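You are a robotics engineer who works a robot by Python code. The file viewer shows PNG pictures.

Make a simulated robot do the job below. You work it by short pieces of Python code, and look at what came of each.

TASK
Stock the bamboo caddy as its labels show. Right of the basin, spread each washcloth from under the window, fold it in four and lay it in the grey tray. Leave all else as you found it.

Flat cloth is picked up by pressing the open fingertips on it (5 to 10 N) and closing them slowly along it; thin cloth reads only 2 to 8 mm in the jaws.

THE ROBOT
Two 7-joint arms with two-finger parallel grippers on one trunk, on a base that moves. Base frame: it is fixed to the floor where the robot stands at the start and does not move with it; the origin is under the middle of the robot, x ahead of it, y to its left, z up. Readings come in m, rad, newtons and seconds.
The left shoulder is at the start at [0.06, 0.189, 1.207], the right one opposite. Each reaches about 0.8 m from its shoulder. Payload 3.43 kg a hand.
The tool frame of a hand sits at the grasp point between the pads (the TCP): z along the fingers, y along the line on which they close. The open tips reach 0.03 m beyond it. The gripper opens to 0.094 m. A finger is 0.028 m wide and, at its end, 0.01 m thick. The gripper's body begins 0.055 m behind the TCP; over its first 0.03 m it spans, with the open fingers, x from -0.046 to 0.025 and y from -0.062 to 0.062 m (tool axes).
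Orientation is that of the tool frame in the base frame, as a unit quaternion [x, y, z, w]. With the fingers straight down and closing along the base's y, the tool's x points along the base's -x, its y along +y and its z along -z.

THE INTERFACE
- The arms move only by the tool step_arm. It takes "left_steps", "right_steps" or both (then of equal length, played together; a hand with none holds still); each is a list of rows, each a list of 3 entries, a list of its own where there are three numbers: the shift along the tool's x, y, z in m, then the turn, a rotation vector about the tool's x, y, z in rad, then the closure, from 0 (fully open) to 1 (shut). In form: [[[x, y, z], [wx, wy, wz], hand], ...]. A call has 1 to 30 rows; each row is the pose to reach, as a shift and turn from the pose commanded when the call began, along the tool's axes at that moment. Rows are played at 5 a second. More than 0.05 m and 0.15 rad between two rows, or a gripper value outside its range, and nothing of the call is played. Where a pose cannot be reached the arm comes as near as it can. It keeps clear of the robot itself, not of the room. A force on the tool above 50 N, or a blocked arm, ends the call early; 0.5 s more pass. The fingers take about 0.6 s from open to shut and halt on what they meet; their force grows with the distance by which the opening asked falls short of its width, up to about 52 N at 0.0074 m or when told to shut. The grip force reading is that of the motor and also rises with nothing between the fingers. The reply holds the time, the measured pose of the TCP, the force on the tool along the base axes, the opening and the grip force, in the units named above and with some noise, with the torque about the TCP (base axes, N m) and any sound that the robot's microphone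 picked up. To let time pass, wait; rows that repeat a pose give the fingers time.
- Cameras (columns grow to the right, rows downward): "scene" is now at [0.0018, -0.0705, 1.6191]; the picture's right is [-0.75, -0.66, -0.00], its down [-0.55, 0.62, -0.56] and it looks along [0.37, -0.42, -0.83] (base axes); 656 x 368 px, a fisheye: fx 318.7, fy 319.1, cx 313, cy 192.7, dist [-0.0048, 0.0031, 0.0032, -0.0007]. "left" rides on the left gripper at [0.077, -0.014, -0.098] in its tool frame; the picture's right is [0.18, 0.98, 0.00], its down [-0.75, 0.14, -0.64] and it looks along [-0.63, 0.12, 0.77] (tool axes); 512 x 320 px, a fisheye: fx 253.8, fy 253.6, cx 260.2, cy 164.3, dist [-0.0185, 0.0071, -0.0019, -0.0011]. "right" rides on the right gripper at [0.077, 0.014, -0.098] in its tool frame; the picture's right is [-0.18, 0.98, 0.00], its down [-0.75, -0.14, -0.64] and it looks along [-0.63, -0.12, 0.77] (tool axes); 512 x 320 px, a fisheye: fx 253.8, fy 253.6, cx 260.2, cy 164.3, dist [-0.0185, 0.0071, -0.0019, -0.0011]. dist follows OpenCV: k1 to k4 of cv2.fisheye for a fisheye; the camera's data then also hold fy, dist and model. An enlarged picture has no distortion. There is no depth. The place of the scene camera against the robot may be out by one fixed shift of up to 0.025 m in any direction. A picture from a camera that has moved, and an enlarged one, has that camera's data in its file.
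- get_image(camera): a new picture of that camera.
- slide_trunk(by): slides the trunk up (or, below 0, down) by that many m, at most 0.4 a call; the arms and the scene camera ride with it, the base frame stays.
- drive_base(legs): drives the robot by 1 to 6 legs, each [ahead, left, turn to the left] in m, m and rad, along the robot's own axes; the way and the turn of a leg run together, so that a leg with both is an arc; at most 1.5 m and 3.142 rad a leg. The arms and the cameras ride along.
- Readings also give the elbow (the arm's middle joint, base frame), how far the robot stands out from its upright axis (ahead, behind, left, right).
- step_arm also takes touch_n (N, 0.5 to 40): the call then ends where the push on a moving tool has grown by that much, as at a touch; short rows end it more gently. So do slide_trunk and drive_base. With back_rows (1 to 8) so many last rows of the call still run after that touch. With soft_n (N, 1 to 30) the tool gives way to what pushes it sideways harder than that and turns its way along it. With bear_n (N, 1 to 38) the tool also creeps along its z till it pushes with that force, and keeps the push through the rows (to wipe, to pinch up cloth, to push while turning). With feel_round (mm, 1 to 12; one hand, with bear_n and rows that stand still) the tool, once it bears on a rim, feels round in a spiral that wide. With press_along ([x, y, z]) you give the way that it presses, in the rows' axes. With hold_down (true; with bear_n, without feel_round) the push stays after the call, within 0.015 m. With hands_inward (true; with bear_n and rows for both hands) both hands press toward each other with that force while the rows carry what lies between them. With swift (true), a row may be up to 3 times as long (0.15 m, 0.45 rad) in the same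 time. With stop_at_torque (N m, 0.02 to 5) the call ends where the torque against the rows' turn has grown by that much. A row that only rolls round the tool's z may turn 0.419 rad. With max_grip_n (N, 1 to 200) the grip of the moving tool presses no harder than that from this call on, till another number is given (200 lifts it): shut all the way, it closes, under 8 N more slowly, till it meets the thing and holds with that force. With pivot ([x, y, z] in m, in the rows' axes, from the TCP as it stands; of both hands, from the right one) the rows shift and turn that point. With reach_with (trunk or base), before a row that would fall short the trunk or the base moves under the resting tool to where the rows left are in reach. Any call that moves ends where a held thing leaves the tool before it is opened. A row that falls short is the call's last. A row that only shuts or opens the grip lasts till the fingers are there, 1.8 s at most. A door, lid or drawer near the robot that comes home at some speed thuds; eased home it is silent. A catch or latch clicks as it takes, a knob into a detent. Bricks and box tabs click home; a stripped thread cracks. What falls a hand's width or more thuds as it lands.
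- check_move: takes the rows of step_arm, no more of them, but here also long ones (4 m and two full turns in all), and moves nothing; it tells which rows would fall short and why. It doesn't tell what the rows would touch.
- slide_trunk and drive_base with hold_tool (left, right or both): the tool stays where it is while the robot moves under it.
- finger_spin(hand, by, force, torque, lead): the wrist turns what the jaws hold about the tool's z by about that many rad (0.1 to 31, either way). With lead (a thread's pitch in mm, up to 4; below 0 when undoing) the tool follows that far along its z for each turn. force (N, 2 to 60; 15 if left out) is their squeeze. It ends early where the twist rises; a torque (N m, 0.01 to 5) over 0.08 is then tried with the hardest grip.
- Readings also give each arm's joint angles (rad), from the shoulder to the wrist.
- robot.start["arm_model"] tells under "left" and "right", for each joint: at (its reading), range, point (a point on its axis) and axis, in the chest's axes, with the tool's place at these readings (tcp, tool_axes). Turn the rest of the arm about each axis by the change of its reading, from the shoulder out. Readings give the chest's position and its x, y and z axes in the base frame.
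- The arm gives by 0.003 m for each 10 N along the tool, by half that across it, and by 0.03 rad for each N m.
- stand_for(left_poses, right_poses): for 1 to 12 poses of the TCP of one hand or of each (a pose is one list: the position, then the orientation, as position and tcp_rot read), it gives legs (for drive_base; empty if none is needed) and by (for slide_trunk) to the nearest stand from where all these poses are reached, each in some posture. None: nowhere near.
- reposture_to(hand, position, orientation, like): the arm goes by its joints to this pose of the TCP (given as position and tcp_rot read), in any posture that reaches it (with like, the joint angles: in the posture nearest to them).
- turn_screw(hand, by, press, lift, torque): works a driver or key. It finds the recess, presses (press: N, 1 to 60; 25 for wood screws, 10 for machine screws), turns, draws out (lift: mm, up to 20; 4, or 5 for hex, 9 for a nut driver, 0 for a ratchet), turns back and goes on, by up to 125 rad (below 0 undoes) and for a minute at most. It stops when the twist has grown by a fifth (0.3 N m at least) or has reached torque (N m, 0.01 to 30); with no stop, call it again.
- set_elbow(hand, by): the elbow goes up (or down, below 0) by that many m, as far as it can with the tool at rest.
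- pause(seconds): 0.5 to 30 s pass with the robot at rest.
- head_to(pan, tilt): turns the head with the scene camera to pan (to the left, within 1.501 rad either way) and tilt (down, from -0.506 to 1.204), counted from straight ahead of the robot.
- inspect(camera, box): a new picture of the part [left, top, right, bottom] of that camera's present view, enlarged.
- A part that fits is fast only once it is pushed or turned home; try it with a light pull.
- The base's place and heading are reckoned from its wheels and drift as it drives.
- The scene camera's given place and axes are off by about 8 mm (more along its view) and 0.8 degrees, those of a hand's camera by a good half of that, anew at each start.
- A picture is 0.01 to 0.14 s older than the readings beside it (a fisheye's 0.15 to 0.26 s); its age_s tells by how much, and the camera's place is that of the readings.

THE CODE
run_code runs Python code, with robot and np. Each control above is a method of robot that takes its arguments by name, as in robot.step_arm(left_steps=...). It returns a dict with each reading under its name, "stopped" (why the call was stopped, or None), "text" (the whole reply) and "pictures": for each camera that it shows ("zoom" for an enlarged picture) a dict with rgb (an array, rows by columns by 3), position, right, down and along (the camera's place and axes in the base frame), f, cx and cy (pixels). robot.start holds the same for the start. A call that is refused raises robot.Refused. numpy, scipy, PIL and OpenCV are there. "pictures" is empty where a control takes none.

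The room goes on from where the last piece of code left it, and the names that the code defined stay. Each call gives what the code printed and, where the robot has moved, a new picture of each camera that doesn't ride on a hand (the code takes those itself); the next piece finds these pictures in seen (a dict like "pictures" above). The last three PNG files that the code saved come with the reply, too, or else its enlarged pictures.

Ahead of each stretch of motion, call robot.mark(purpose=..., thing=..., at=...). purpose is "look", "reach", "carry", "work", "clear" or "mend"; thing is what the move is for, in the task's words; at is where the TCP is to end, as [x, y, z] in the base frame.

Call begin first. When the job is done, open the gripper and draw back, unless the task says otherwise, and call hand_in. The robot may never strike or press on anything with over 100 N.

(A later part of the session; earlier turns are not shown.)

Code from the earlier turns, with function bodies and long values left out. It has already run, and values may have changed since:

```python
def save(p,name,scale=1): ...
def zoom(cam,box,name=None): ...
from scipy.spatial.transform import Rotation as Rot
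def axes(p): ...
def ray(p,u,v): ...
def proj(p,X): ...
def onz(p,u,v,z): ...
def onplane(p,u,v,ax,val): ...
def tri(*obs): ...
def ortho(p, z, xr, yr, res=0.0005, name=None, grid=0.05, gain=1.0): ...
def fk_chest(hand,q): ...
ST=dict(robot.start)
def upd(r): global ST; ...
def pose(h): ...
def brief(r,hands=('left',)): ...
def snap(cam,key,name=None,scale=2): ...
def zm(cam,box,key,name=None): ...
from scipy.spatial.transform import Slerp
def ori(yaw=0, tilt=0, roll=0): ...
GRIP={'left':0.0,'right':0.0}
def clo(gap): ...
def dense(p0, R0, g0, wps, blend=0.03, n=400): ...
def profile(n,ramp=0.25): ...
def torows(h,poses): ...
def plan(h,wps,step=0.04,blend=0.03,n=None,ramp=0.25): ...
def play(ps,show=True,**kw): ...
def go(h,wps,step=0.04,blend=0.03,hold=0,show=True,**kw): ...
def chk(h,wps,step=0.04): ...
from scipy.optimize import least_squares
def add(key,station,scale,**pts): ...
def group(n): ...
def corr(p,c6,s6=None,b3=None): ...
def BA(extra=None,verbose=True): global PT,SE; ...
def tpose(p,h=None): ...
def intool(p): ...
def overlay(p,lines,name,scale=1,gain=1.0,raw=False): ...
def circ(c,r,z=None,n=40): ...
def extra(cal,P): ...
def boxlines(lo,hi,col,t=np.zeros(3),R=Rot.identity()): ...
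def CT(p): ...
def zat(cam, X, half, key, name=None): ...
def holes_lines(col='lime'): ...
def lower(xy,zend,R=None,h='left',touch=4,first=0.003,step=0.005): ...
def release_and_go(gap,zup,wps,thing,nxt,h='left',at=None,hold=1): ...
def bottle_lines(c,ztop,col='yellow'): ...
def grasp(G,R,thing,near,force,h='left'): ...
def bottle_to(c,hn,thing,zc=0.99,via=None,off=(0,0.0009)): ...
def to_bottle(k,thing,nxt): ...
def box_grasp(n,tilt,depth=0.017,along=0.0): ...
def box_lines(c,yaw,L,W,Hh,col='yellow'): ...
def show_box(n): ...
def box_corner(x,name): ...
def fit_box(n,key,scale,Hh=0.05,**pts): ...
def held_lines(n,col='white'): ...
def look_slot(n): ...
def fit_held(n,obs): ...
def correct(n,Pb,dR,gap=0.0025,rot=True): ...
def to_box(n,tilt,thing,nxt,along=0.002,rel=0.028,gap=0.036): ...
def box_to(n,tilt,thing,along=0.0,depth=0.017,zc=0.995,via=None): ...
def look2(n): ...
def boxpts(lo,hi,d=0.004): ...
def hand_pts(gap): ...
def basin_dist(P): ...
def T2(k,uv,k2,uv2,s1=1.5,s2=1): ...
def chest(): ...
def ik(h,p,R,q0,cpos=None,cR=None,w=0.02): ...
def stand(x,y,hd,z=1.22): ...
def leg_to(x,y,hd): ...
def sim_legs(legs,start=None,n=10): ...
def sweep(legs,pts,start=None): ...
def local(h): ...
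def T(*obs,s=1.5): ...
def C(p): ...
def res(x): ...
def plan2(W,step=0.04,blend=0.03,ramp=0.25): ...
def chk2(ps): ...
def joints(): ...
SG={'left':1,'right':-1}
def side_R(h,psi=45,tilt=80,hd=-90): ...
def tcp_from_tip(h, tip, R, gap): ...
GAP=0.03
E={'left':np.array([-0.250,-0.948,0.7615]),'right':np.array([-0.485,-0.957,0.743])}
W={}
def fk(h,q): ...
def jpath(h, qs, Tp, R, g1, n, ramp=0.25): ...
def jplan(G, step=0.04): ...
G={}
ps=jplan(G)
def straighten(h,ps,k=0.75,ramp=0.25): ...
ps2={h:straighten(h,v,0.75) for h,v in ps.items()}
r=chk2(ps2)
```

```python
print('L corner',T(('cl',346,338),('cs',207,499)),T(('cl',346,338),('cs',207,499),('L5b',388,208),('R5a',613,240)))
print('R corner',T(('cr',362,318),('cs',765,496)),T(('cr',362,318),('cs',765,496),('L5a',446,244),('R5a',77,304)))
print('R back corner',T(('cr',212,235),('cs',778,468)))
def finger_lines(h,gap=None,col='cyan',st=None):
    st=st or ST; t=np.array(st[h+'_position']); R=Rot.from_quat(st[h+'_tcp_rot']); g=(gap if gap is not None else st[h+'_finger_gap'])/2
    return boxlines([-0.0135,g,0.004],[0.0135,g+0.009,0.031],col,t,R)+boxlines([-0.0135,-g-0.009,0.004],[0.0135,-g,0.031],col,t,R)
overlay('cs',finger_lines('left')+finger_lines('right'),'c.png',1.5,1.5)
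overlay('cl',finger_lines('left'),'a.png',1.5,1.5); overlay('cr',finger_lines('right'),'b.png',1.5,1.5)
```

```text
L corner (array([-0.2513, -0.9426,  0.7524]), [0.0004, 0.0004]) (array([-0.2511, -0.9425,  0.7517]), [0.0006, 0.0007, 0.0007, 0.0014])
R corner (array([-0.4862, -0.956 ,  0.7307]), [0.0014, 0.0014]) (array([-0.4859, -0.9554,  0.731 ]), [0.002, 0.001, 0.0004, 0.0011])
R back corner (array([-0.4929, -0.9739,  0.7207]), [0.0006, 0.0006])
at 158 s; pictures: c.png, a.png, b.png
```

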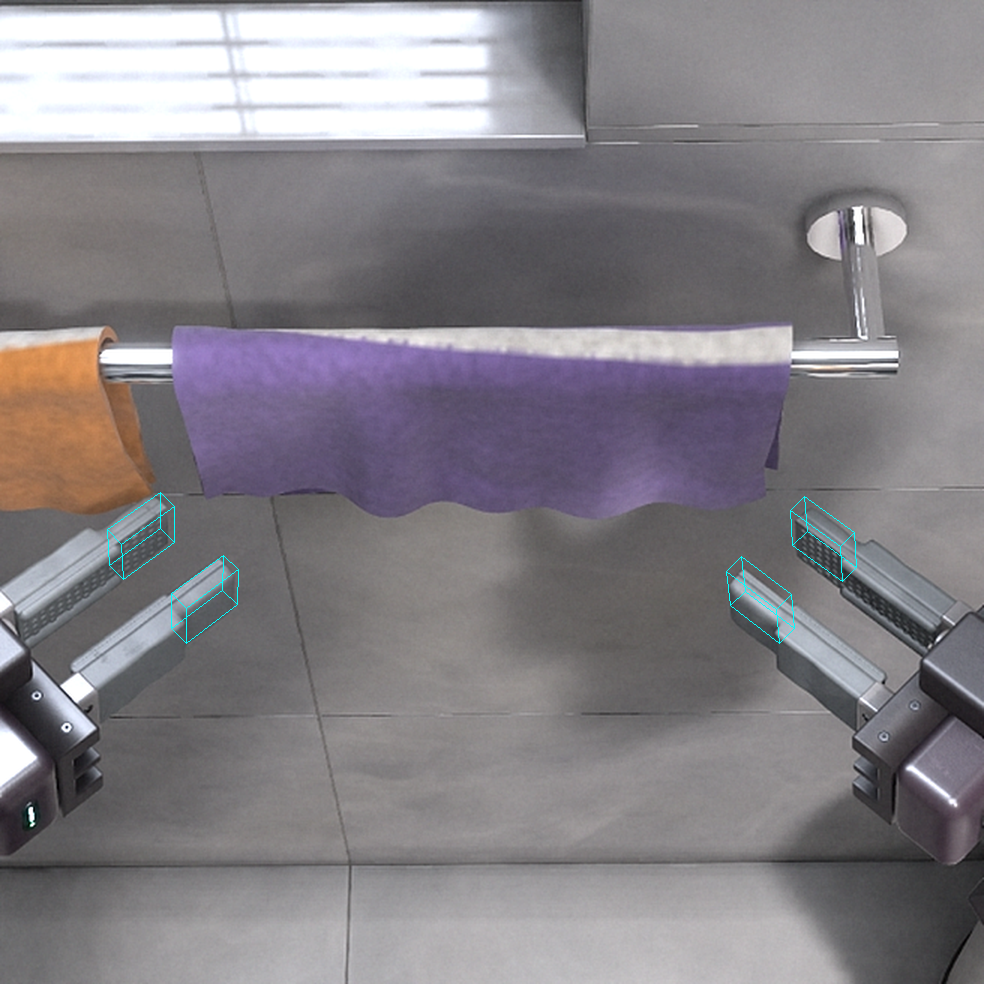

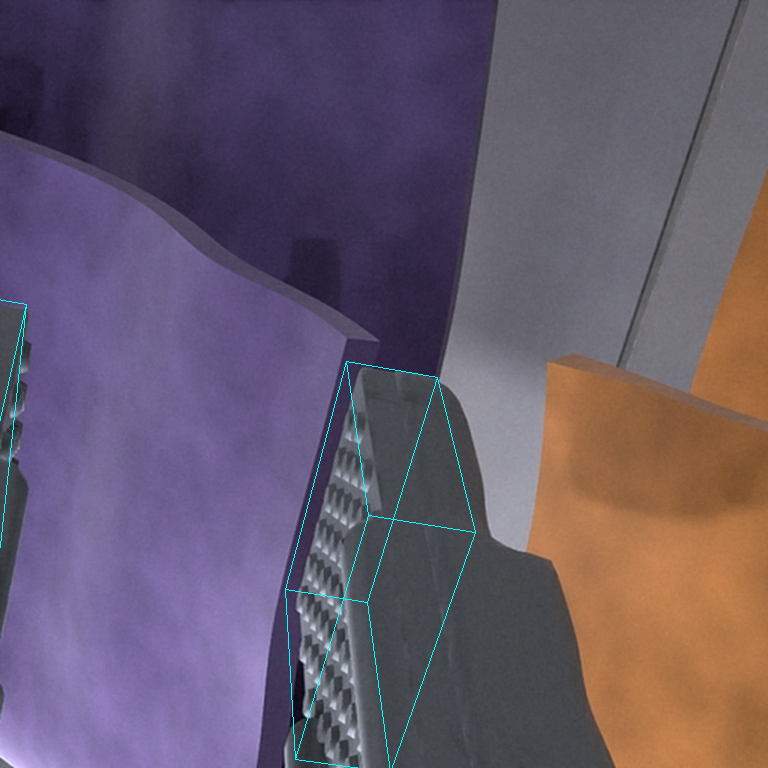

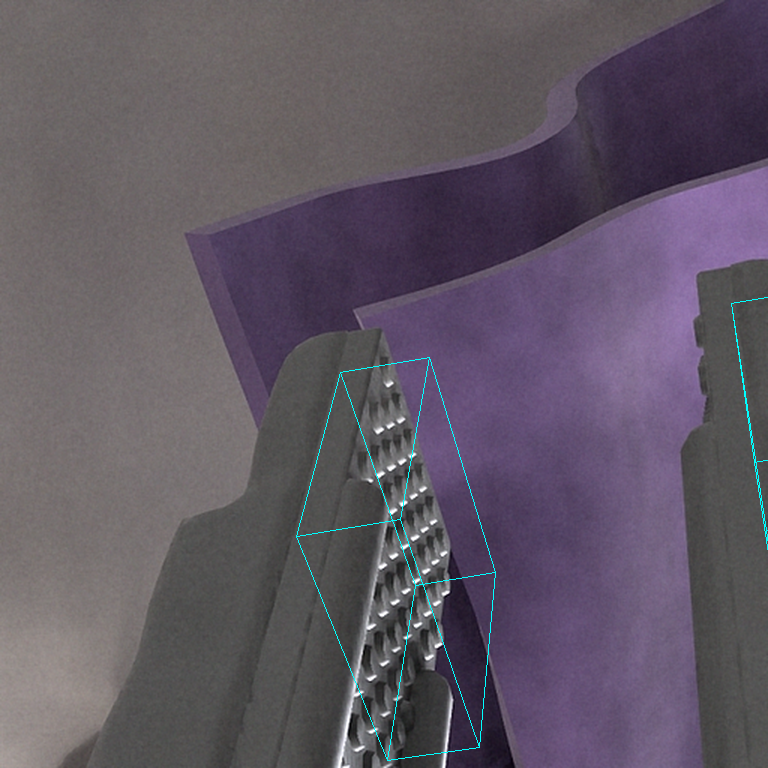

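```python
t,R=pose('right'); g=ST['right_finger_gap']/2+0.0008
def res(d):
    e=[proj(C('cr'),t+R.apply(np.array(X)+d))-((np.array(uv)+.5)/1.5-.5) for X,uv in(([0.0135,-g,0.031],(383,326)),([0.0135,g,0.031],(698,269)),([-0.0135,-g,0.031],(452,548)))]
    e.append((proj(C('cs'),t+R.apply(np.array([-0.0135,-g,0.031])+d))-np.array([796,517])/1.5)*2)
    return np.concatenate(e)
s=least_squares(res,np.zeros(3),x_scale=0.001); print(s.x,s.fun.round(1))
TOFF={'left':np.zeros(3),'right':s.x}
def tcp_from_tip(h,tip,R,gap): return np.array(tip)-R.apply(np.array([0,SG[h]*gap/2,0.03])+TOFF[h])
E={'left':np.array([-0.2505,-0.9475,0.7635]),'right':np.array([-0.4865,-0.9585,0.7435])}
W={}
for h in SG:
    R=pose(h)[1]; s_=SG[h]
    W[h]=[(tcp_from_tip(h,E[h]+[s_*0.006,-0.006,0],R,GAP),R),(tcp_from_tip(h,E[h]+[-s_*0.0165,-0.015,0],R,GAP),R)]
ps=plan2(W,step=0.008,blend=0.004)
robot.mark(purpose='reach',thing='purple washcloth',at=[float(v) for v in W['left'][-1][0]])
play({h:v+[v[-1]] for h,v in ps.items()})
def look3(c,half=65,g=1.5):
    for h,k in(('left','cl'),('right','cr')):
        t,R=pose(h); zat(h,t+R.apply([0,0,0.02]),70,k)
    zat('scene',c,half,'cs')
    for k,n in(('cl','a.png'),('cr','b.png'),('cs','c.png')): overlay(k,[],n,1.25 if k!='cs' else 1.4,g)
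look3([-0.37,-0.95,0.76])
```

```text
[ 0.005  -0.0026 -0.0014] [-2.7 -0.4  4.9 -1.6 -0.2  1.1  3.2 -5.2]
t=160.2 stopped=None
 left: p=[-0.2572 -0.9316  0.7682] q=[ 0.706  0.294 -0.595  0.246] F=[-0.3, 0.2, -0.7] M=[-0.08, 0.06, 0.07] gap=0.0304 gf=0.1
 right: p=[-0.4768 -0.9419  0.7544] q=[ 0.293  0.709 -0.246  0.593] F=[0.6, 0.7, -0.6] M=[-0.1, -0.05, -0.12] gap=0.0296 gf=0.1
  | left joints allow a turn about the tool's z of: [3.142, -3.142] | right joints allow a turn about the tool's z of: [3.142, -3.142]
at 161 s; pictures: scene, a.png, b.png, c.png
```

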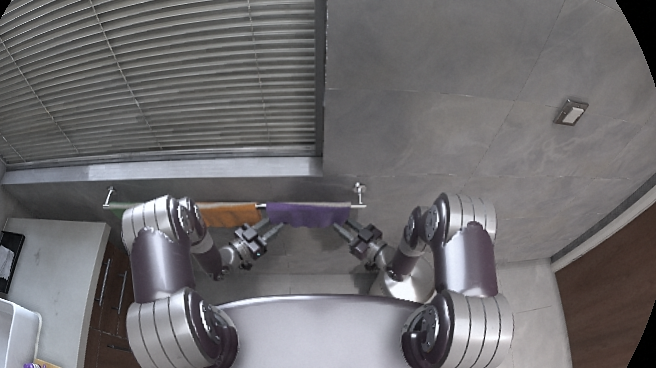

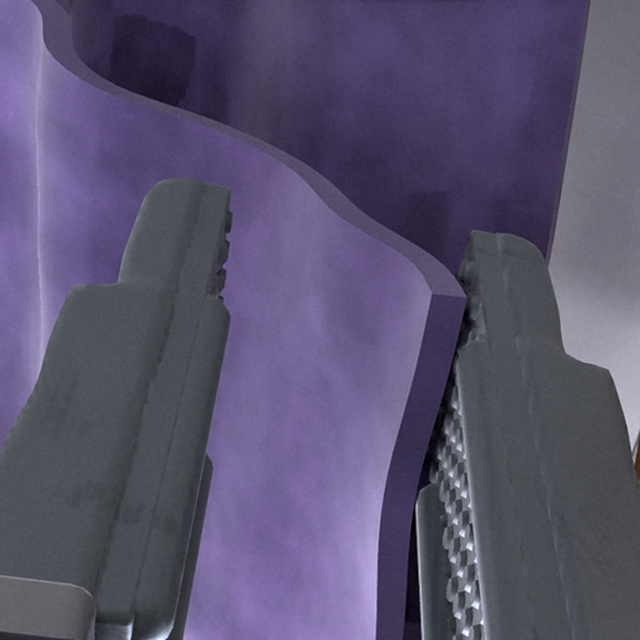

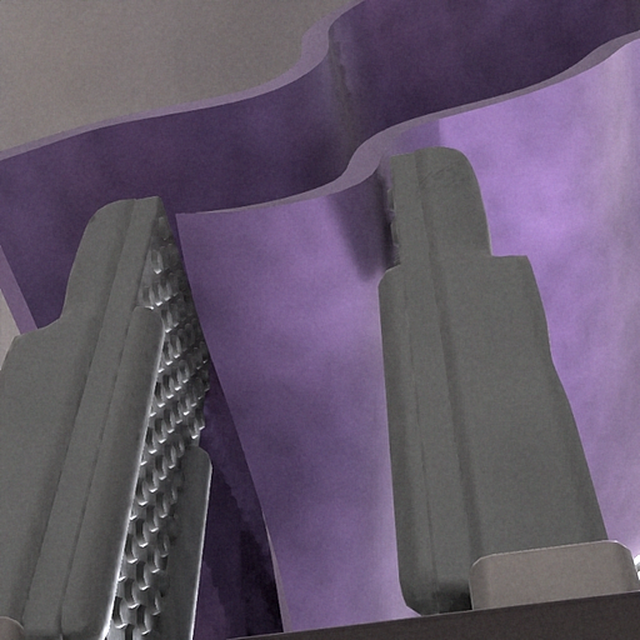

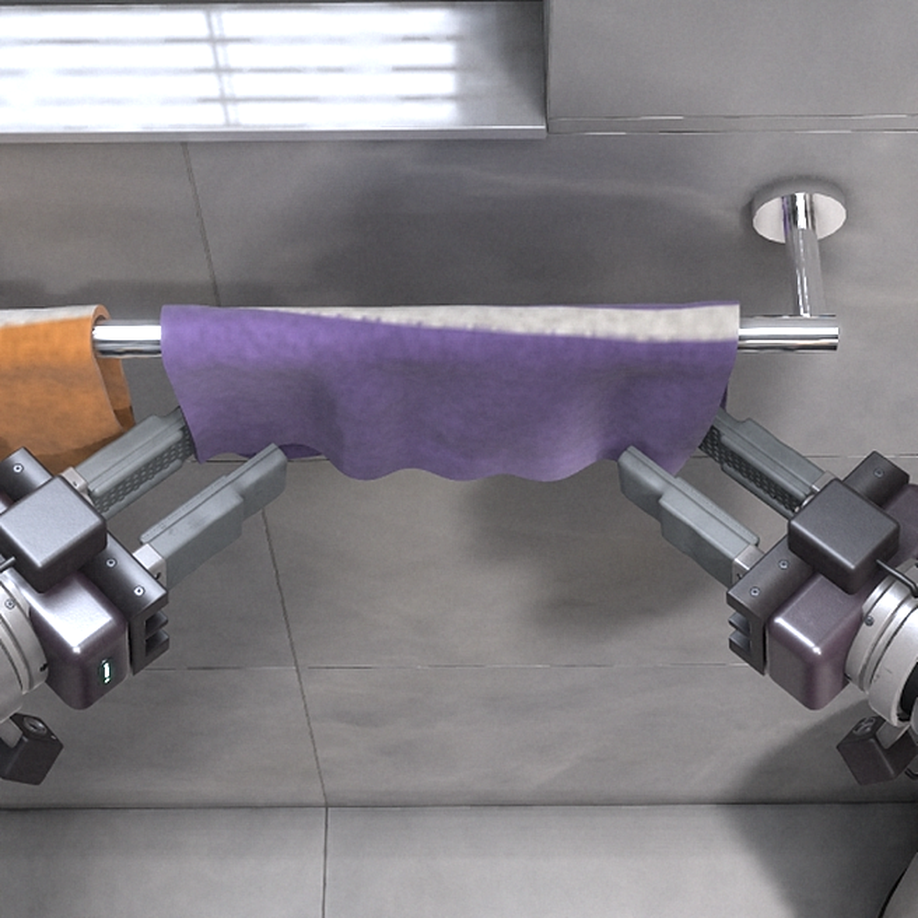

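```python
def close_on_rear(hands=('left','right'),adv=0.005,force=25):
    ps={}
    for h in hands:
        t,R=pose(h); g0=ST[h+'_finger_gap']; rows=[]
        for a in (0.25,0.5,0.75,1.0):
            g=g0+(0.006-g0)*a
            rows.append((t+R.apply([0,SG[h]*(g0-g)/2*0.85,adv*min(1,2*a)]),R,clo(g)))
        rows.append((rows[-1][0],R,1.0)); ps[h]=rows
    return play(ps,max_grip_n=force)
close_on_rear(); look3([-0.37,-0.95,0.76])
```

```text
t=162.7 stopped=None
 left: p=[-0.2528 -0.9419  0.7671] q=[ 0.705  0.293 -0.597  0.246] F=[-0.3, 0.4, -0.6] M=[-0.09, 0.06, 0.08] gap=0.0031 gf=27.1
 right: p=[-0.4801 -0.9518  0.7526] q=[ 0.293  0.709 -0.245  0.593] F=[0.8, 0.8, -0.1] M=[-0.07, -0.02, -0.11] gap=0.0043 gf=23.0
  | left joints allow a turn about the tool's z of: [3.142, -3.142] | right joints allow a turn about the tool's z of: [3.142, -3.142]
at 163 s; pictures: scene, a.png, b.png, c.png
```

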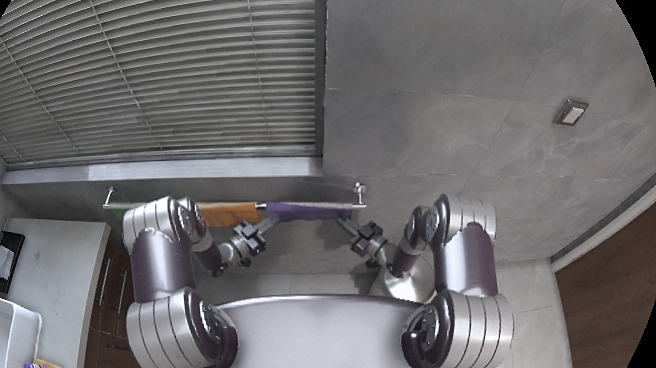

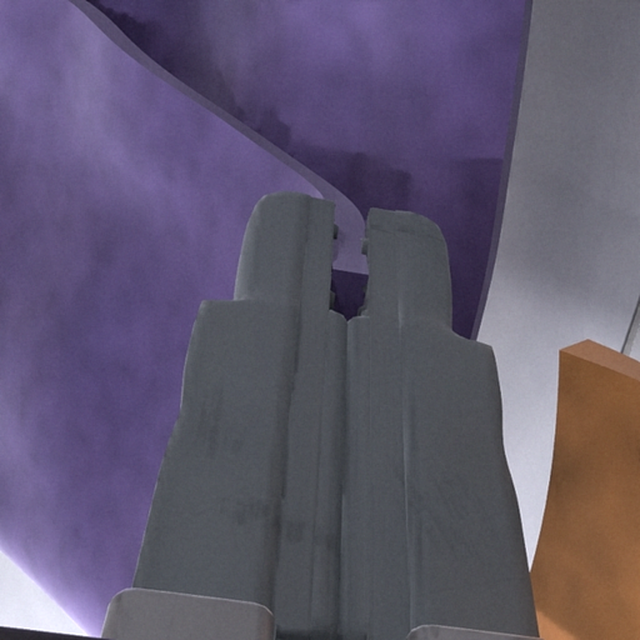

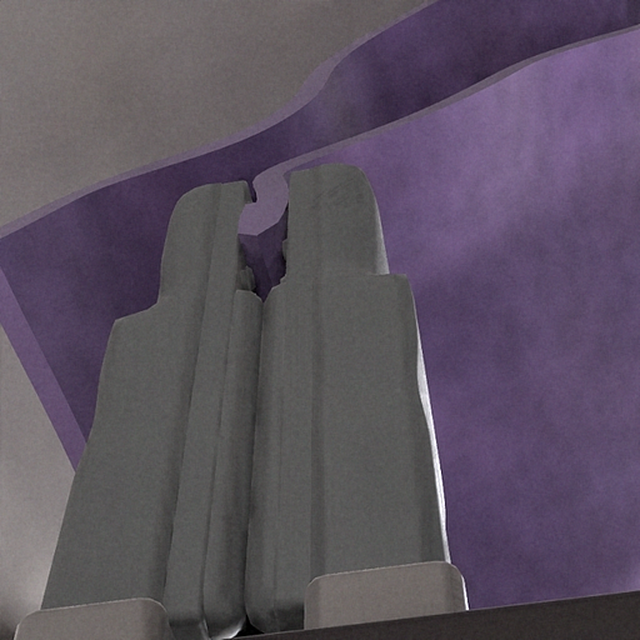

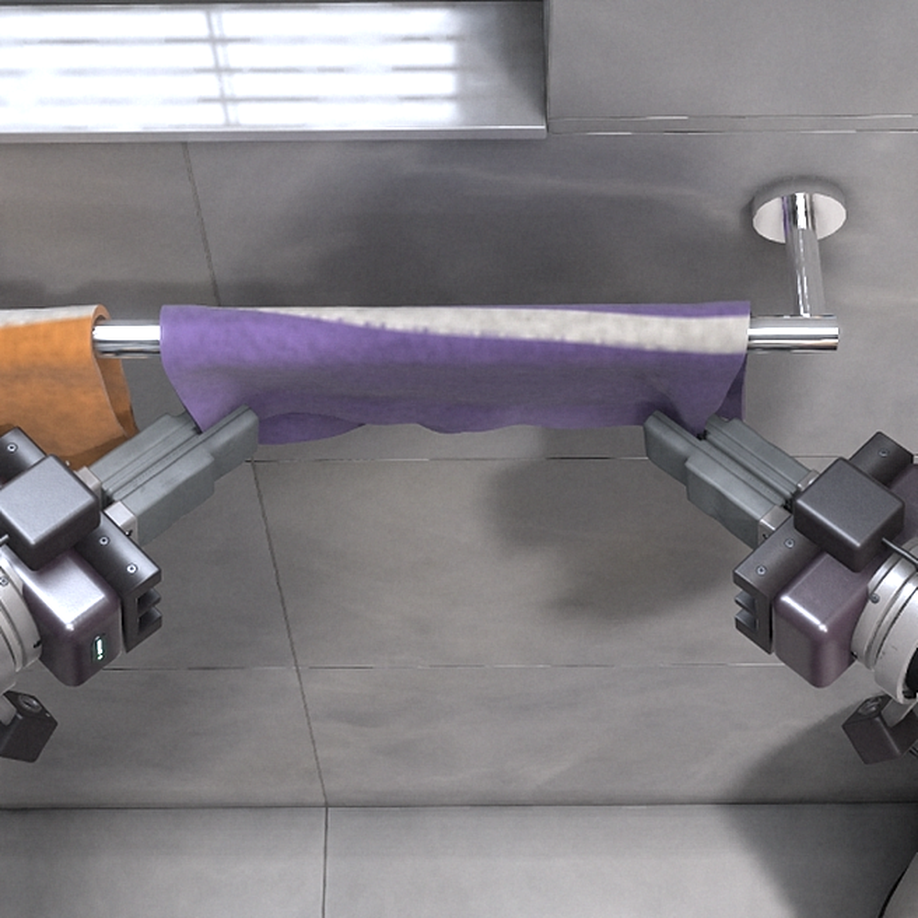

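```python
GP=np.array([0,0,0.024])
def tip(h): t,R=pose(h); return t+R.apply(GP+TOFF[h])
def tplan(W,step=0.03,blend=0.03,ramp=0.25):
    # W: hand -> list of (grip point, R, closure); paths are planned for the grip point
    F={h:dense(tip(h),pose(h)[1],GRIP[h],w,blend) for h,w in W.items()}
    L=max(v[1] for v in F.values()); n=max(1,int(np.ceil(L/step)))
    while np.max(np.diff(np.r_[0,profile(n,ramp)]))*L>min(step*1.15,0.044): n+=1
    return {h:[(lambda s:(s[0]-s[1].apply(GP+TOFF[h]),s[1],s[2]))(f(u*l)) for u in profile(n,ramp)] for h,(f,l) in F.items()}
def lay_R(h,hd,lean=30,tilt=15): return ori(hd,tilt,-SG[h]*lean)
def mix(R0,R1,a): return Slerp([0,1],Rot.concatenate([R0,R1]))(a)
print(tip('left'),tip('right'),np.linalg.norm(tip('left')-tip('right')))
mid=(tip('left')+tip('right'))/2; HW=0.100
W={}
for h in SG:
    R0=pose(h)[1]; R1=lay_R(h,-89); x=mid[0]+SG[h]*HW
    W[h]=[([x,-0.905,0.78],mix(R0,R1,0.2)),([x,-0.87,0.86],mix(R0,R1,0.55))]
ps=tplan(W,step=0.025); r=chk2(ps)
W2={h:W[h]+[([mid[0]+SG[h]*HW,-0.88,0.98],mix(pose(h)[1],lay_R(h,-89),0.9)),([mid[0]+SG[h]*HW,-0.91,1.08],lay_R(h,-89))] for h in SG}
r2=chk2(tplan(W2,step=0.03))
if 'every row' in r['text']:
    robot.mark(purpose='carry',thing='purple washcloth',at=[float(v) for v in ps['left'][-1][0]])
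    play(ps); joints(); look3([-0.37,-0.92,0.84],80)
```

```text
[-0.2695 -0.9586  0.7631] [-0.4668 -0.9688  0.7437] 0.19848336905051162
10 rows: every row is in reach
17 rows: every row is in reach
t=165.6 stopped=None
 left: p=[-0.2561 -0.8562  0.8747] q=[ 0.711  0.546 -0.438  0.067] F=[-2.3, 0.2, 0.0] M=[-0.06, -0.04, -0.01] gap=0.0031 gf=25.7
 right: p=[-0.4787 -0.8598  0.8789] q=[ 0.539  0.716 -0.062  0.439] F=[2.5, 0.3, -0.4] M=[-0.1, 0.02, 0.01] gap=0.0043 gf=22.1
  | left joints allow a turn about the tool's z of: [3.316, -2.967] | right joints allow a turn about the tool's z of: [2.793, -3.316]
qL [0.312, 0.824, 0.932, 1.766, -0.89, -1.131, 0.129] qR [0.063, 0.672, 1.147, 1.653, -0.7, -1.157, 0.237] chest [-0.3956, -0.4936, 1.2192]
at 167 s; pictures: scene, a.png, b.png, c.png
```

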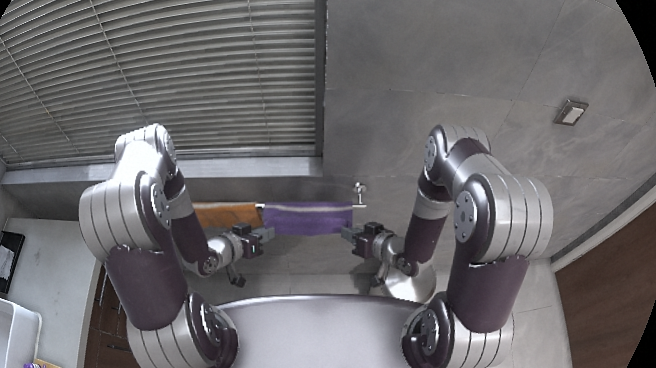

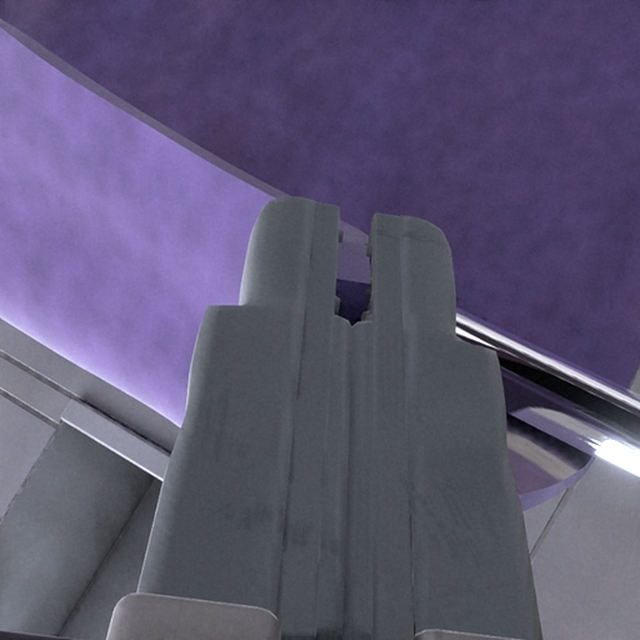

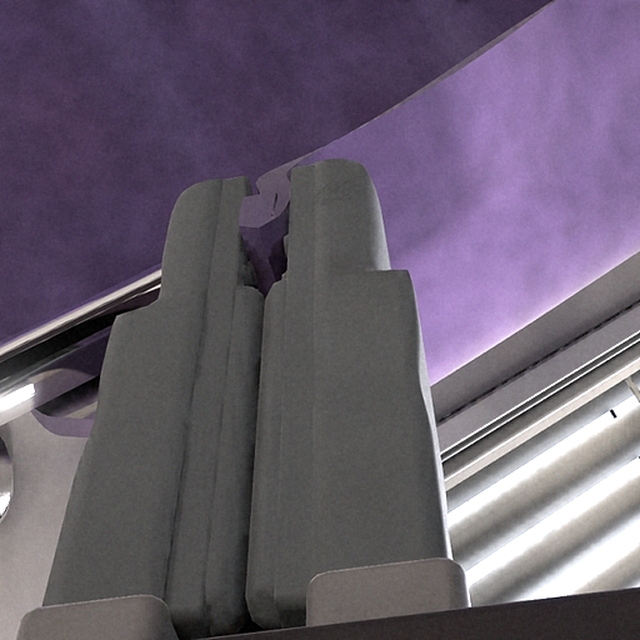

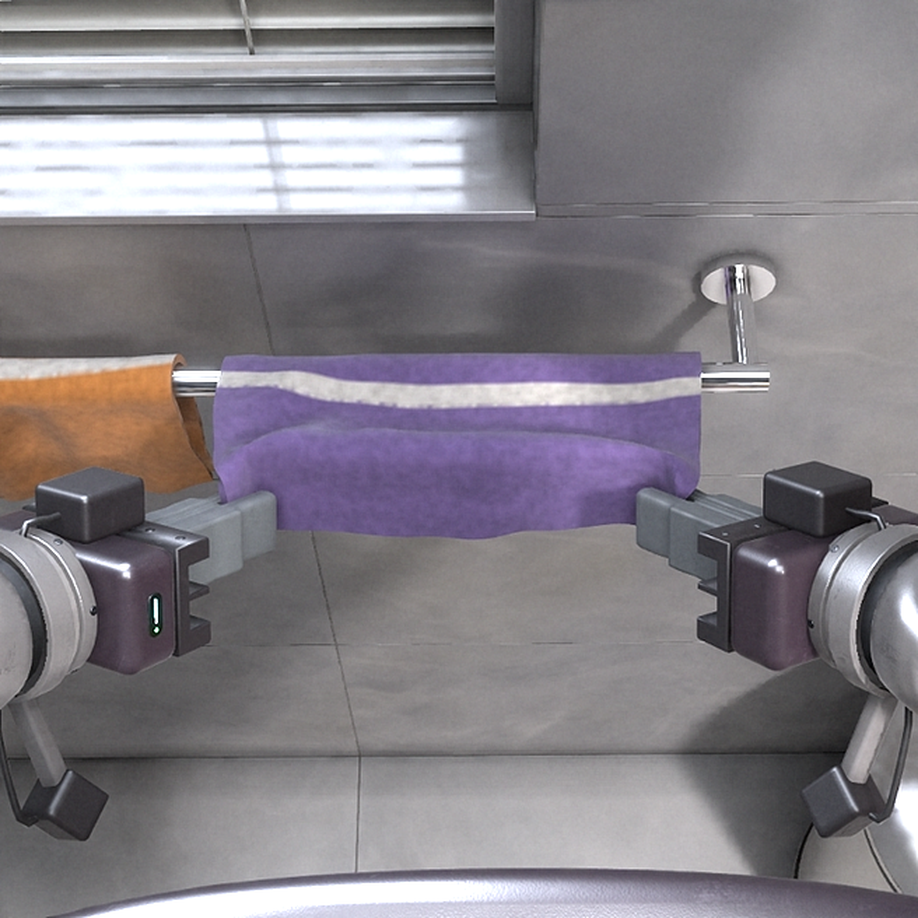

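```python
HW=0.0955
W={h:[([mid[0]+SG[h]*HW,-0.885,0.98],mix(pose(h)[1],lay_R(h,-89),0.75)),([mid[0]+SG[h]*HW,-0.90,1.085],lay_R(h,-89))] for h in SG}
ps=tplan(W,step=0.03); r=chk2(ps)
if 'every row' in r['text']:
    robot.mark(purpose='carry',thing='purple washcloth',at=[float(v) for v in ps['left'][-1][0]])
    play(ps); joints(); look3([-0.37,-0.90,1.0],90)
    snap('left','_','a.png'); snap('right','_','b.png')
```

```text
9 rows: every row is in reach
t=169.8 stopped=None
 left: p=[-0.2607 -0.8944  1.1049] q=[ 0.647  0.707 -0.271 -0.093] F=[-1.4, 0.4, -0.2] M=[-0.07, -0.03, -0.03] gap=0.0031 gf=25.4
 right: p=[-0.4727 -0.8997  1.1062] q=[0.696 0.66  0.096 0.267] F=[1.0, 0.4, 0.0] M=[-0.09, -0.03, 0.04] gap=0.0043 gf=22.2
  | left joints allow a turn about the tool's z of: [5.236, -1.047] | right joints allow a turn about the tool's z of: [0.873, -5.411]
qL [0.141, 0.346, 0.016, 2.327, -1.937, -0.585, 1.998] qR [-0.028, 0.305, 0.084, 2.281, -1.862, -0.518, 2.073] chest [-0.3957, -0.4936, 1.2192]
at 173 s; pictures: scene, c.png, a.png, b.png
```

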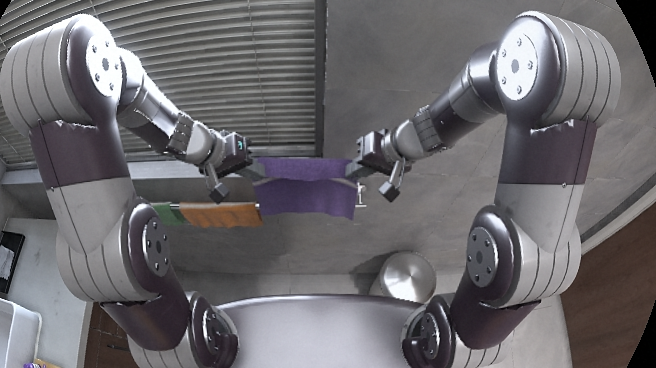

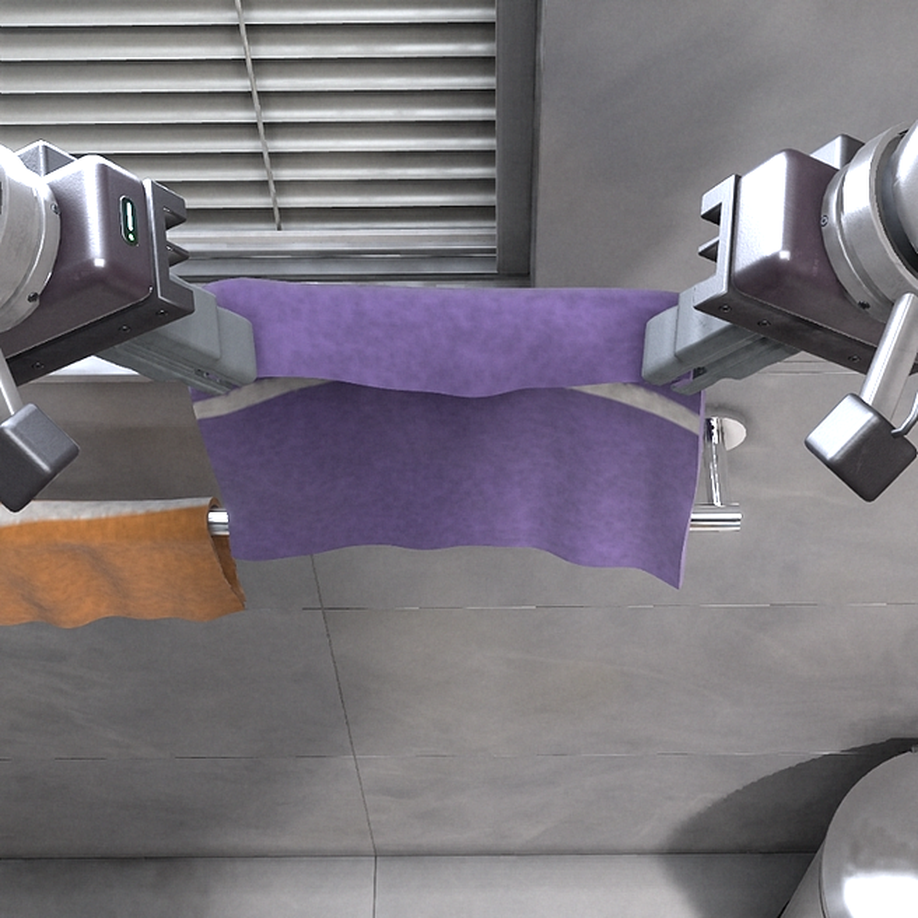

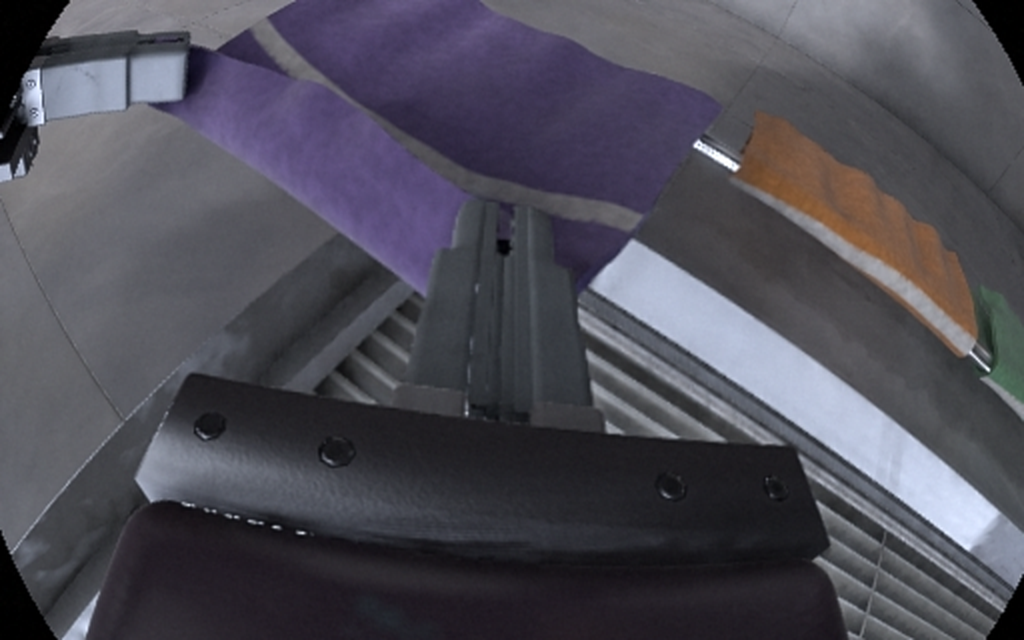

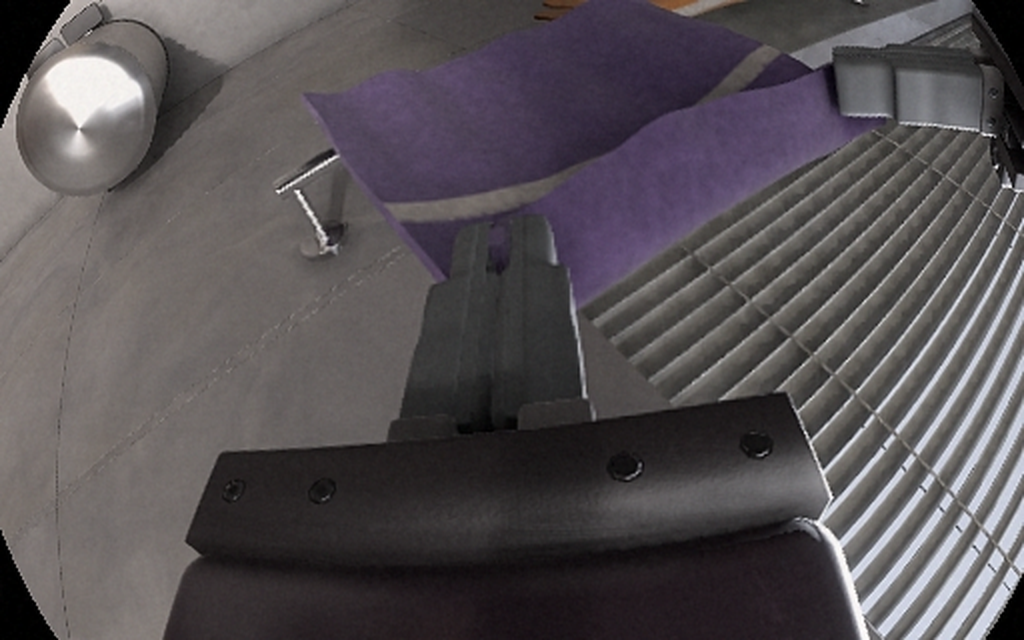

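```python
pts=[[0.46,0.15],[0.46,-0.10],[0.38,-0.25]]
legs=[leg_to(0.04,-0.68,0)]; print(legs); sweep(legs,pts)
def legs_via(*stands):
    keep=ST['robot x, y, heading']; out=[]
    for x,y,hd in stands:
        out.append(leg_to(x,y,hd)); ST['robot x, y, heading']=[x,y,np.radians(hd)]
    ST['robot x, y, heading']=keep; return out
legs=legs_via((-0.10,-0.56,-12),(0.04,-0.68,0)); print(legs); sweep(legs,pts)
```

```text
[[0.489918891045248, 0.1931196951189185, 1.556]]
[ -0.4   -0.49 -89.15] base maxx -0.14 miny -0.73 [array([-0.24, -0.95]), array([-0.49, -0.96]), array([-0.64, -0.88])]
[ -0.37  -0.54 -80.24] base maxx -0.09 miny -0.81 [array([-0.15, -0.97]), array([-0.39, -1.01]), array([-0.56, -0.96])]
[ -0.34  -0.58 -71.32] base maxx -0.03 miny -0.88 [array([-0.05, -0.97]), array([-0.29, -1.05]), array([-0.46, -1.02])]
[ -0.31  -0.62 -62.41] base maxx 0.02 miny -0.94 [array([ 0.04, -0.96]), array([-0.18, -1.07]), array([-0.35, -1.07])]
[ -0.26  -0.65 -53.49] base maxx 0.07 miny -0.99 [array([ 0.13, -0.93]), array([-0.07, -1.08]), array([-0.24, -1.11])]
[ -0.22  -0.68 -44.58] base maxx 0.12 miny -1.02 [array([ 0.22, -0.89]), array([ 0.04, -1.07]), array([-0.12, -1.12])]
[ -0.17  -0.69 -35.66] base maxx 0.17 miny -1.03 [array([ 0.29, -0.84]), array([ 0.15, -1.04]), array([-0.  , -1.12])]
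[ -0.11  -0.7  -26.75] base maxx 0.20 miny -1.03 [array([ 0.36, -0.78]), array([ 0.25, -1.  ]), array([ 0.11, -1.1 ])]
[ -0.06  -0.7  -17.83] base maxx 0.23 miny -1.01 [array([ 0.42, -0.7 ]), array([ 0.34, -0.94]), array([ 0.22, -1.06])]
[-0.01 -0.7  -8.92] base maxx 0.26 miny -0.98 [array([ 0.47, -0.62]), array([ 0.43, -0.87]), array([ 0.33, -1.  ])]
[ 0.04 -0.68  0.  ] base maxx 0.27 miny -0.93 [array([ 0.5 , -0.53]), array([ 0.5 , -0.78]), array([ 0.42, -0.93])]
[[0.2588523809726941, 0.20247796169657387, 1.3465604897606802], [0.15205423882151303, -0.10490026417509375, 0.2094395102393194]]
[ -0.4   -0.49 -89.15] base maxx -0.14 miny -0.73 [array([-0.24, -0.95]), array([-0.49, -0.96]), array([-0.64, -0.88])]
[ -0.37  -0.52 -81.44] base maxx -0.09 miny -0.78 [array([-0.16, -0.95]), array([-0.41, -0.99]), array([-0.57, -0.93])]
[ -0.35  -0.54 -73.72] base maxx -0.05 miny -0.83 [array([-0.08, -0.94]), array([-0.32, -1.01]), array([-0.48, -0.97])]
[ -0.32  -0.56 -66.01] base maxx 0.00 miny -0.87 [array([ 0.  , -0.92]), array([-0.23, -1.02]), array([-0.4 , -1.01])]
[ -0.29  -0.57 -58.29] base maxx 0.04 miny -0.90 [array([ 0.08, -0.88]), array([-0.13, -1.01]), array([-0.3 , -1.02])]
[ -0.26  -0.58 -50.58] base maxx 0.08 miny -0.92 [array([ 0.15, -0.84]), array([-0.05, -1.  ]), array([-0.21, -1.03])]
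[ -0.23  -0.58 -42.86] base maxx 0.11 miny -0.92 [array([ 0.21, -0.79]), array([ 0.04, -0.97]), array([-0.12, -1.03])]
[ -0.19  -0.58 -35.15] base maxx 0.14 miny -0.92 [array([ 0.27, -0.73]), array([ 0.12, -0.93]), array([-0.03, -1.01])]
[ -0.16  -0.58 -27.43] base maxx 0.16 miny -0.91 [array([ 0.32, -0.66]), array([ 0.2 , -0.88]), array([ 0.06, -0.98])]
[ -0.13  -0.57 -19.72] base maxx 0.17 miny -0.89 [array([ 0.35, -0.59]), array([ 0.27, -0.82]), array([ 0.14, -0.94])]
[ -0.1   -0.56 -12.  ] base maxx 0.18 miny -0.85 [array([ 0.38, -0.51]), array([ 0.33, -0.75]), array([ 0.22, -0.88])]
[ -0.09  -0.57 -10.8 ] base maxx 0.19 miny -0.86 [array([ 0.39, -0.51]), array([ 0.35, -0.76]), array([ 0.24, -0.89])]
[-0.07 -0.59 -9.6 ] base maxx 0.19 miny -0.87 [array([ 0.4 , -0.52]), array([ 0.36, -0.76]), array([ 0.26, -0.9 ])]
[-0.06 -0.6  -8.4 ] base maxx 0.20 miny -0.88 [array([ 0.42, -0.52]), array([ 0.38, -0.77]), array([ 0.28, -0.9 ])]
[-0.05 -0.61 -7.2 ] base maxx 0.21 miny -0.89 [array([ 0.43, -0.52]), array([ 0.4 , -0.77]), array([ 0.3 , -0.91])]
[-0.03 -0.62 -6.  ] base maxx 0.22 miny -0.90 [array([ 0.44, -0.52]), array([ 0.41, -0.77]), array([ 0.32, -0.91])]
[-0.02 -0.64 -4.8 ] base maxx 0.23 miny -0.90 [array([ 0.45, -0.52]), array([ 0.43, -0.77]), array([ 0.34, -0.92])]
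[-0.   -0.65 -3.6 ] base maxx 0.24 miny -0.91 [array([ 0.46, -0.53]), array([ 0.45, -0.78]), array([ 0.36, -0.92])]
[ 0.01 -0.66 -2.4 ] base maxx 0.25 miny -0.92 [array([ 0.48, -0.53]), array([ 0.47, -0.78]), array([ 0.38, -0.92])]
[ 0.02 -0.67 -1.2 ] base maxx 0.26 miny -0.92 [array([ 0.49, -0.53]), array([ 0.48, -0.78]), array([ 0.4 , -0.93])]
[ 0.04 -0.68 -0.  ] base maxx 0.27 miny -0.93 [array([ 0.5 , -0.53]), array([ 0.5 , -0.78]), array([ 0.42, -0.93])]
at 173 s; pictures: none, as the robot has not moved
```

```python
legs=legs_via((-0.22,-0.48,0),(0.025,-0.68,0)); print(legs); sweep(legs[:1],pts)
robot.mark(purpose='carry',thing='purple washcloth',at=[0.435,-0.55,1.10])
r=upd(robot.drive_base(legs=legs)); brief(r,('left','right')); print(r['robot x, y, heading'],r['chest position'])
snap('scene','S6','a.png'); ortho(C('S6'),0.777,(0.25,0.95),(-1.1,-0.1),0.001,'b.png',0.1,1.2);
```

```text
[[0.1290235268911311, 0.14875920600670084, 1.556], [0.245, -0.20000000000000007, 0.0]]
[ -0.4   -0.49 -89.15] base maxx -0.14 miny -0.73 [array([-0.24, -0.95]), array([-0.49, -0.96]), array([-0.64, -0.88])]
[ -0.38  -0.51 -80.24] base maxx -0.10 miny -0.77 [array([-0.16, -0.93]), array([-0.4 , -0.98]), array([-0.56, -0.92])]
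[ -0.36  -0.51 -71.32] base maxx -0.05 miny -0.81 [array([-0.07, -0.9 ]), array([-0.31, -0.98]), array([-0.48, -0.95])]
[ -0.34  -0.52 -62.41] base maxx -0.02 miny -0.84 [array([ 0.  , -0.86]), array([-0.22, -0.97]), array([-0.39, -0.97])]
[ -0.33  -0.52 -53.49] base maxx 0.01 miny -0.86 [array([ 0.07, -0.8 ]), array([-0.13, -0.95]), array([-0.3 , -0.98])]
[ -0.31  -0.52 -44.58] base maxx 0.03 miny -0.86 [array([ 0.13, -0.74]), array([-0.05, -0.92]), array([-0.21, -0.97])]
[ -0.29  -0.52 -35.66] base maxx 0.05 miny -0.86 [array([ 0.17, -0.67]), array([ 0.03, -0.87]), array([-0.12, -0.94])]
[ -0.27  -0.51 -26.75] base maxx 0.05 miny -0.84 [array([ 0.21, -0.59]), array([ 0.1 , -0.81]), array([-0.04, -0.91])]
[ -0.25  -0.51 -17.83] base maxx 0.05 miny -0.81 [array([ 0.23, -0.5 ]), array([ 0.16, -0.74]), array([ 0.04, -0.86])]
[-0.23 -0.49 -8.92] base maxx 0.03 miny -0.78 [array([ 0.24, -0.42]), array([ 0.2 , -0.66]), array([ 0.1, -0.8])]
[-0.22 -0.48  0.  ] base maxx 0.01 miny -0.73 [array([ 0.24, -0.33]), array([ 0.24, -0.58]), array([ 0.16, -0.73])]
t=179.8 stopped=None
 left: p=[ 0.4268 -0.5696  1.1055] q=[-0.029  0.958 -0.259  0.123] F=[-0.1, -0.9, -0.5] M=[-0.03, -0.06, -0.06] gap=0.0027 gf=25.8
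 right: p=[ 0.4265 -0.7816  1.1064] q=[0.04  0.958 0.255 0.127] F=[-0.6, 0.7, -0.4] M=[0.05, -0.05, -0.08] gap=0.0043 gf=22.5
[0.0214, -0.6923, -0.015] [0.0231, -0.6935, 1.2194]
at 180 s; pictures: scene, a.png, b.png
```

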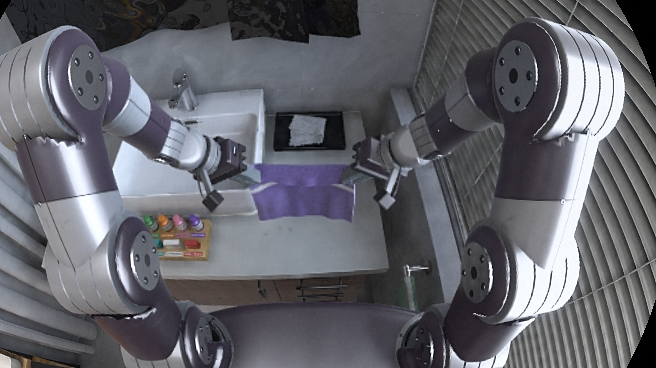

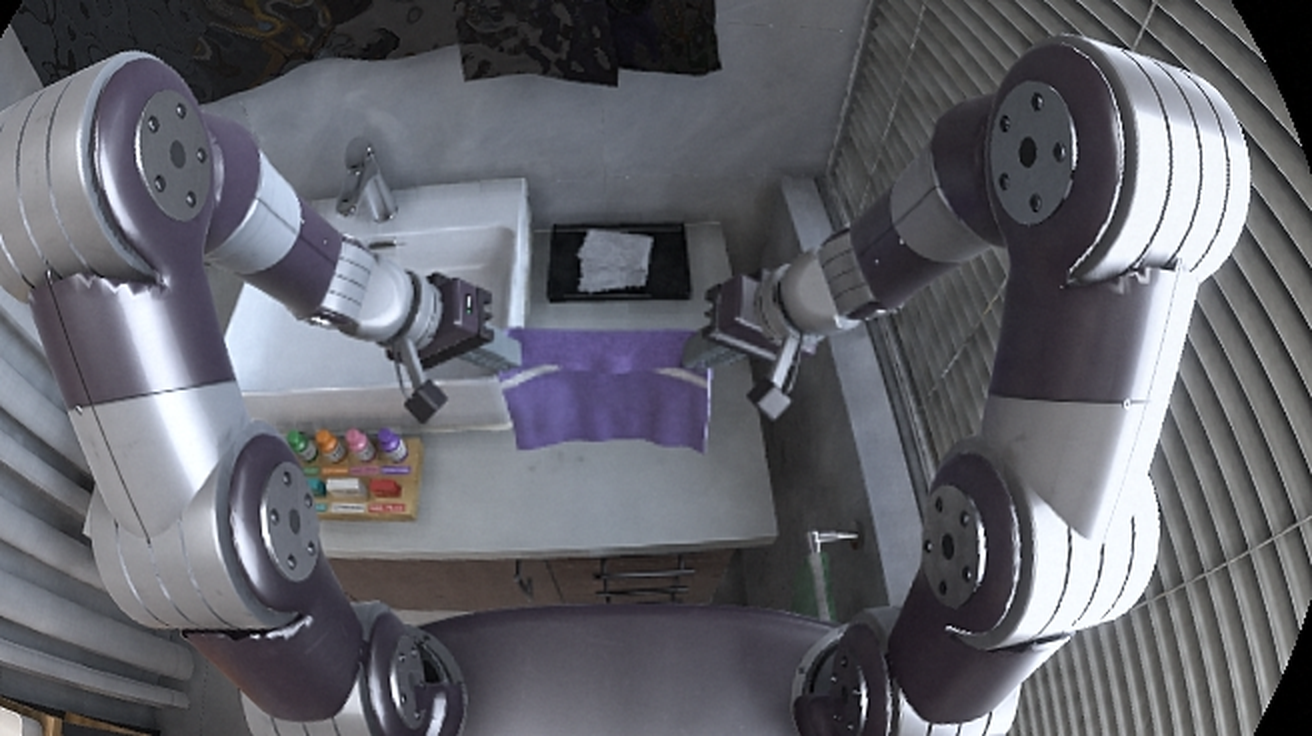

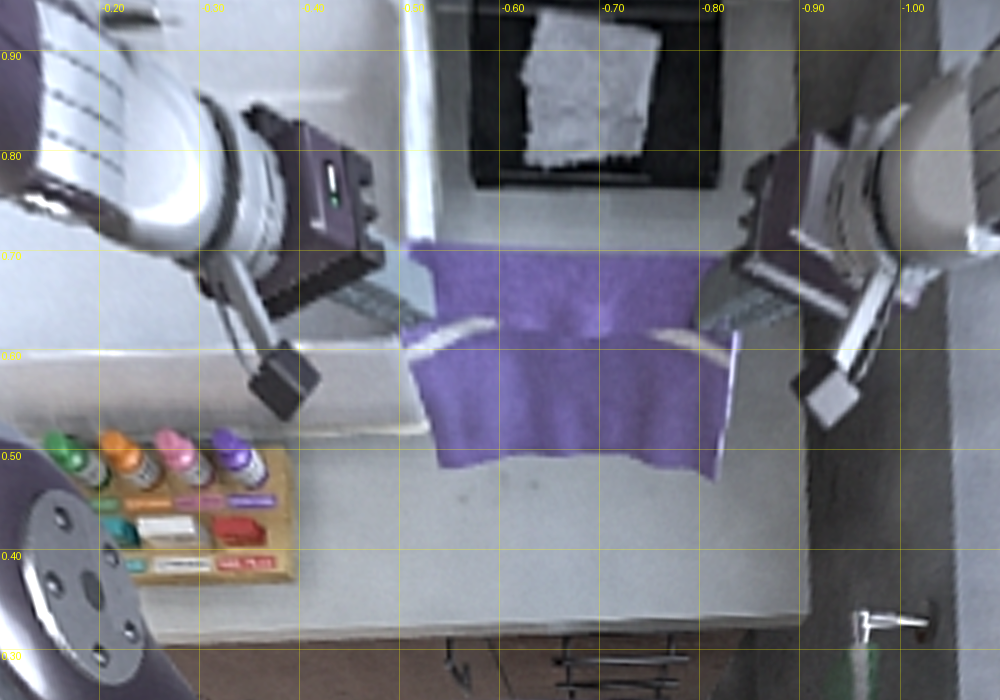

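```python
zm('scene',[140,195,230,285],'S6a','a.png'); zm('scene',[350,225,440,315],'S6b','b.png'); zm('scene',[255,85,375,205],'S6c','c.png');
```

```text
at 184 s; pictures: a.png, b.png, c.png
```

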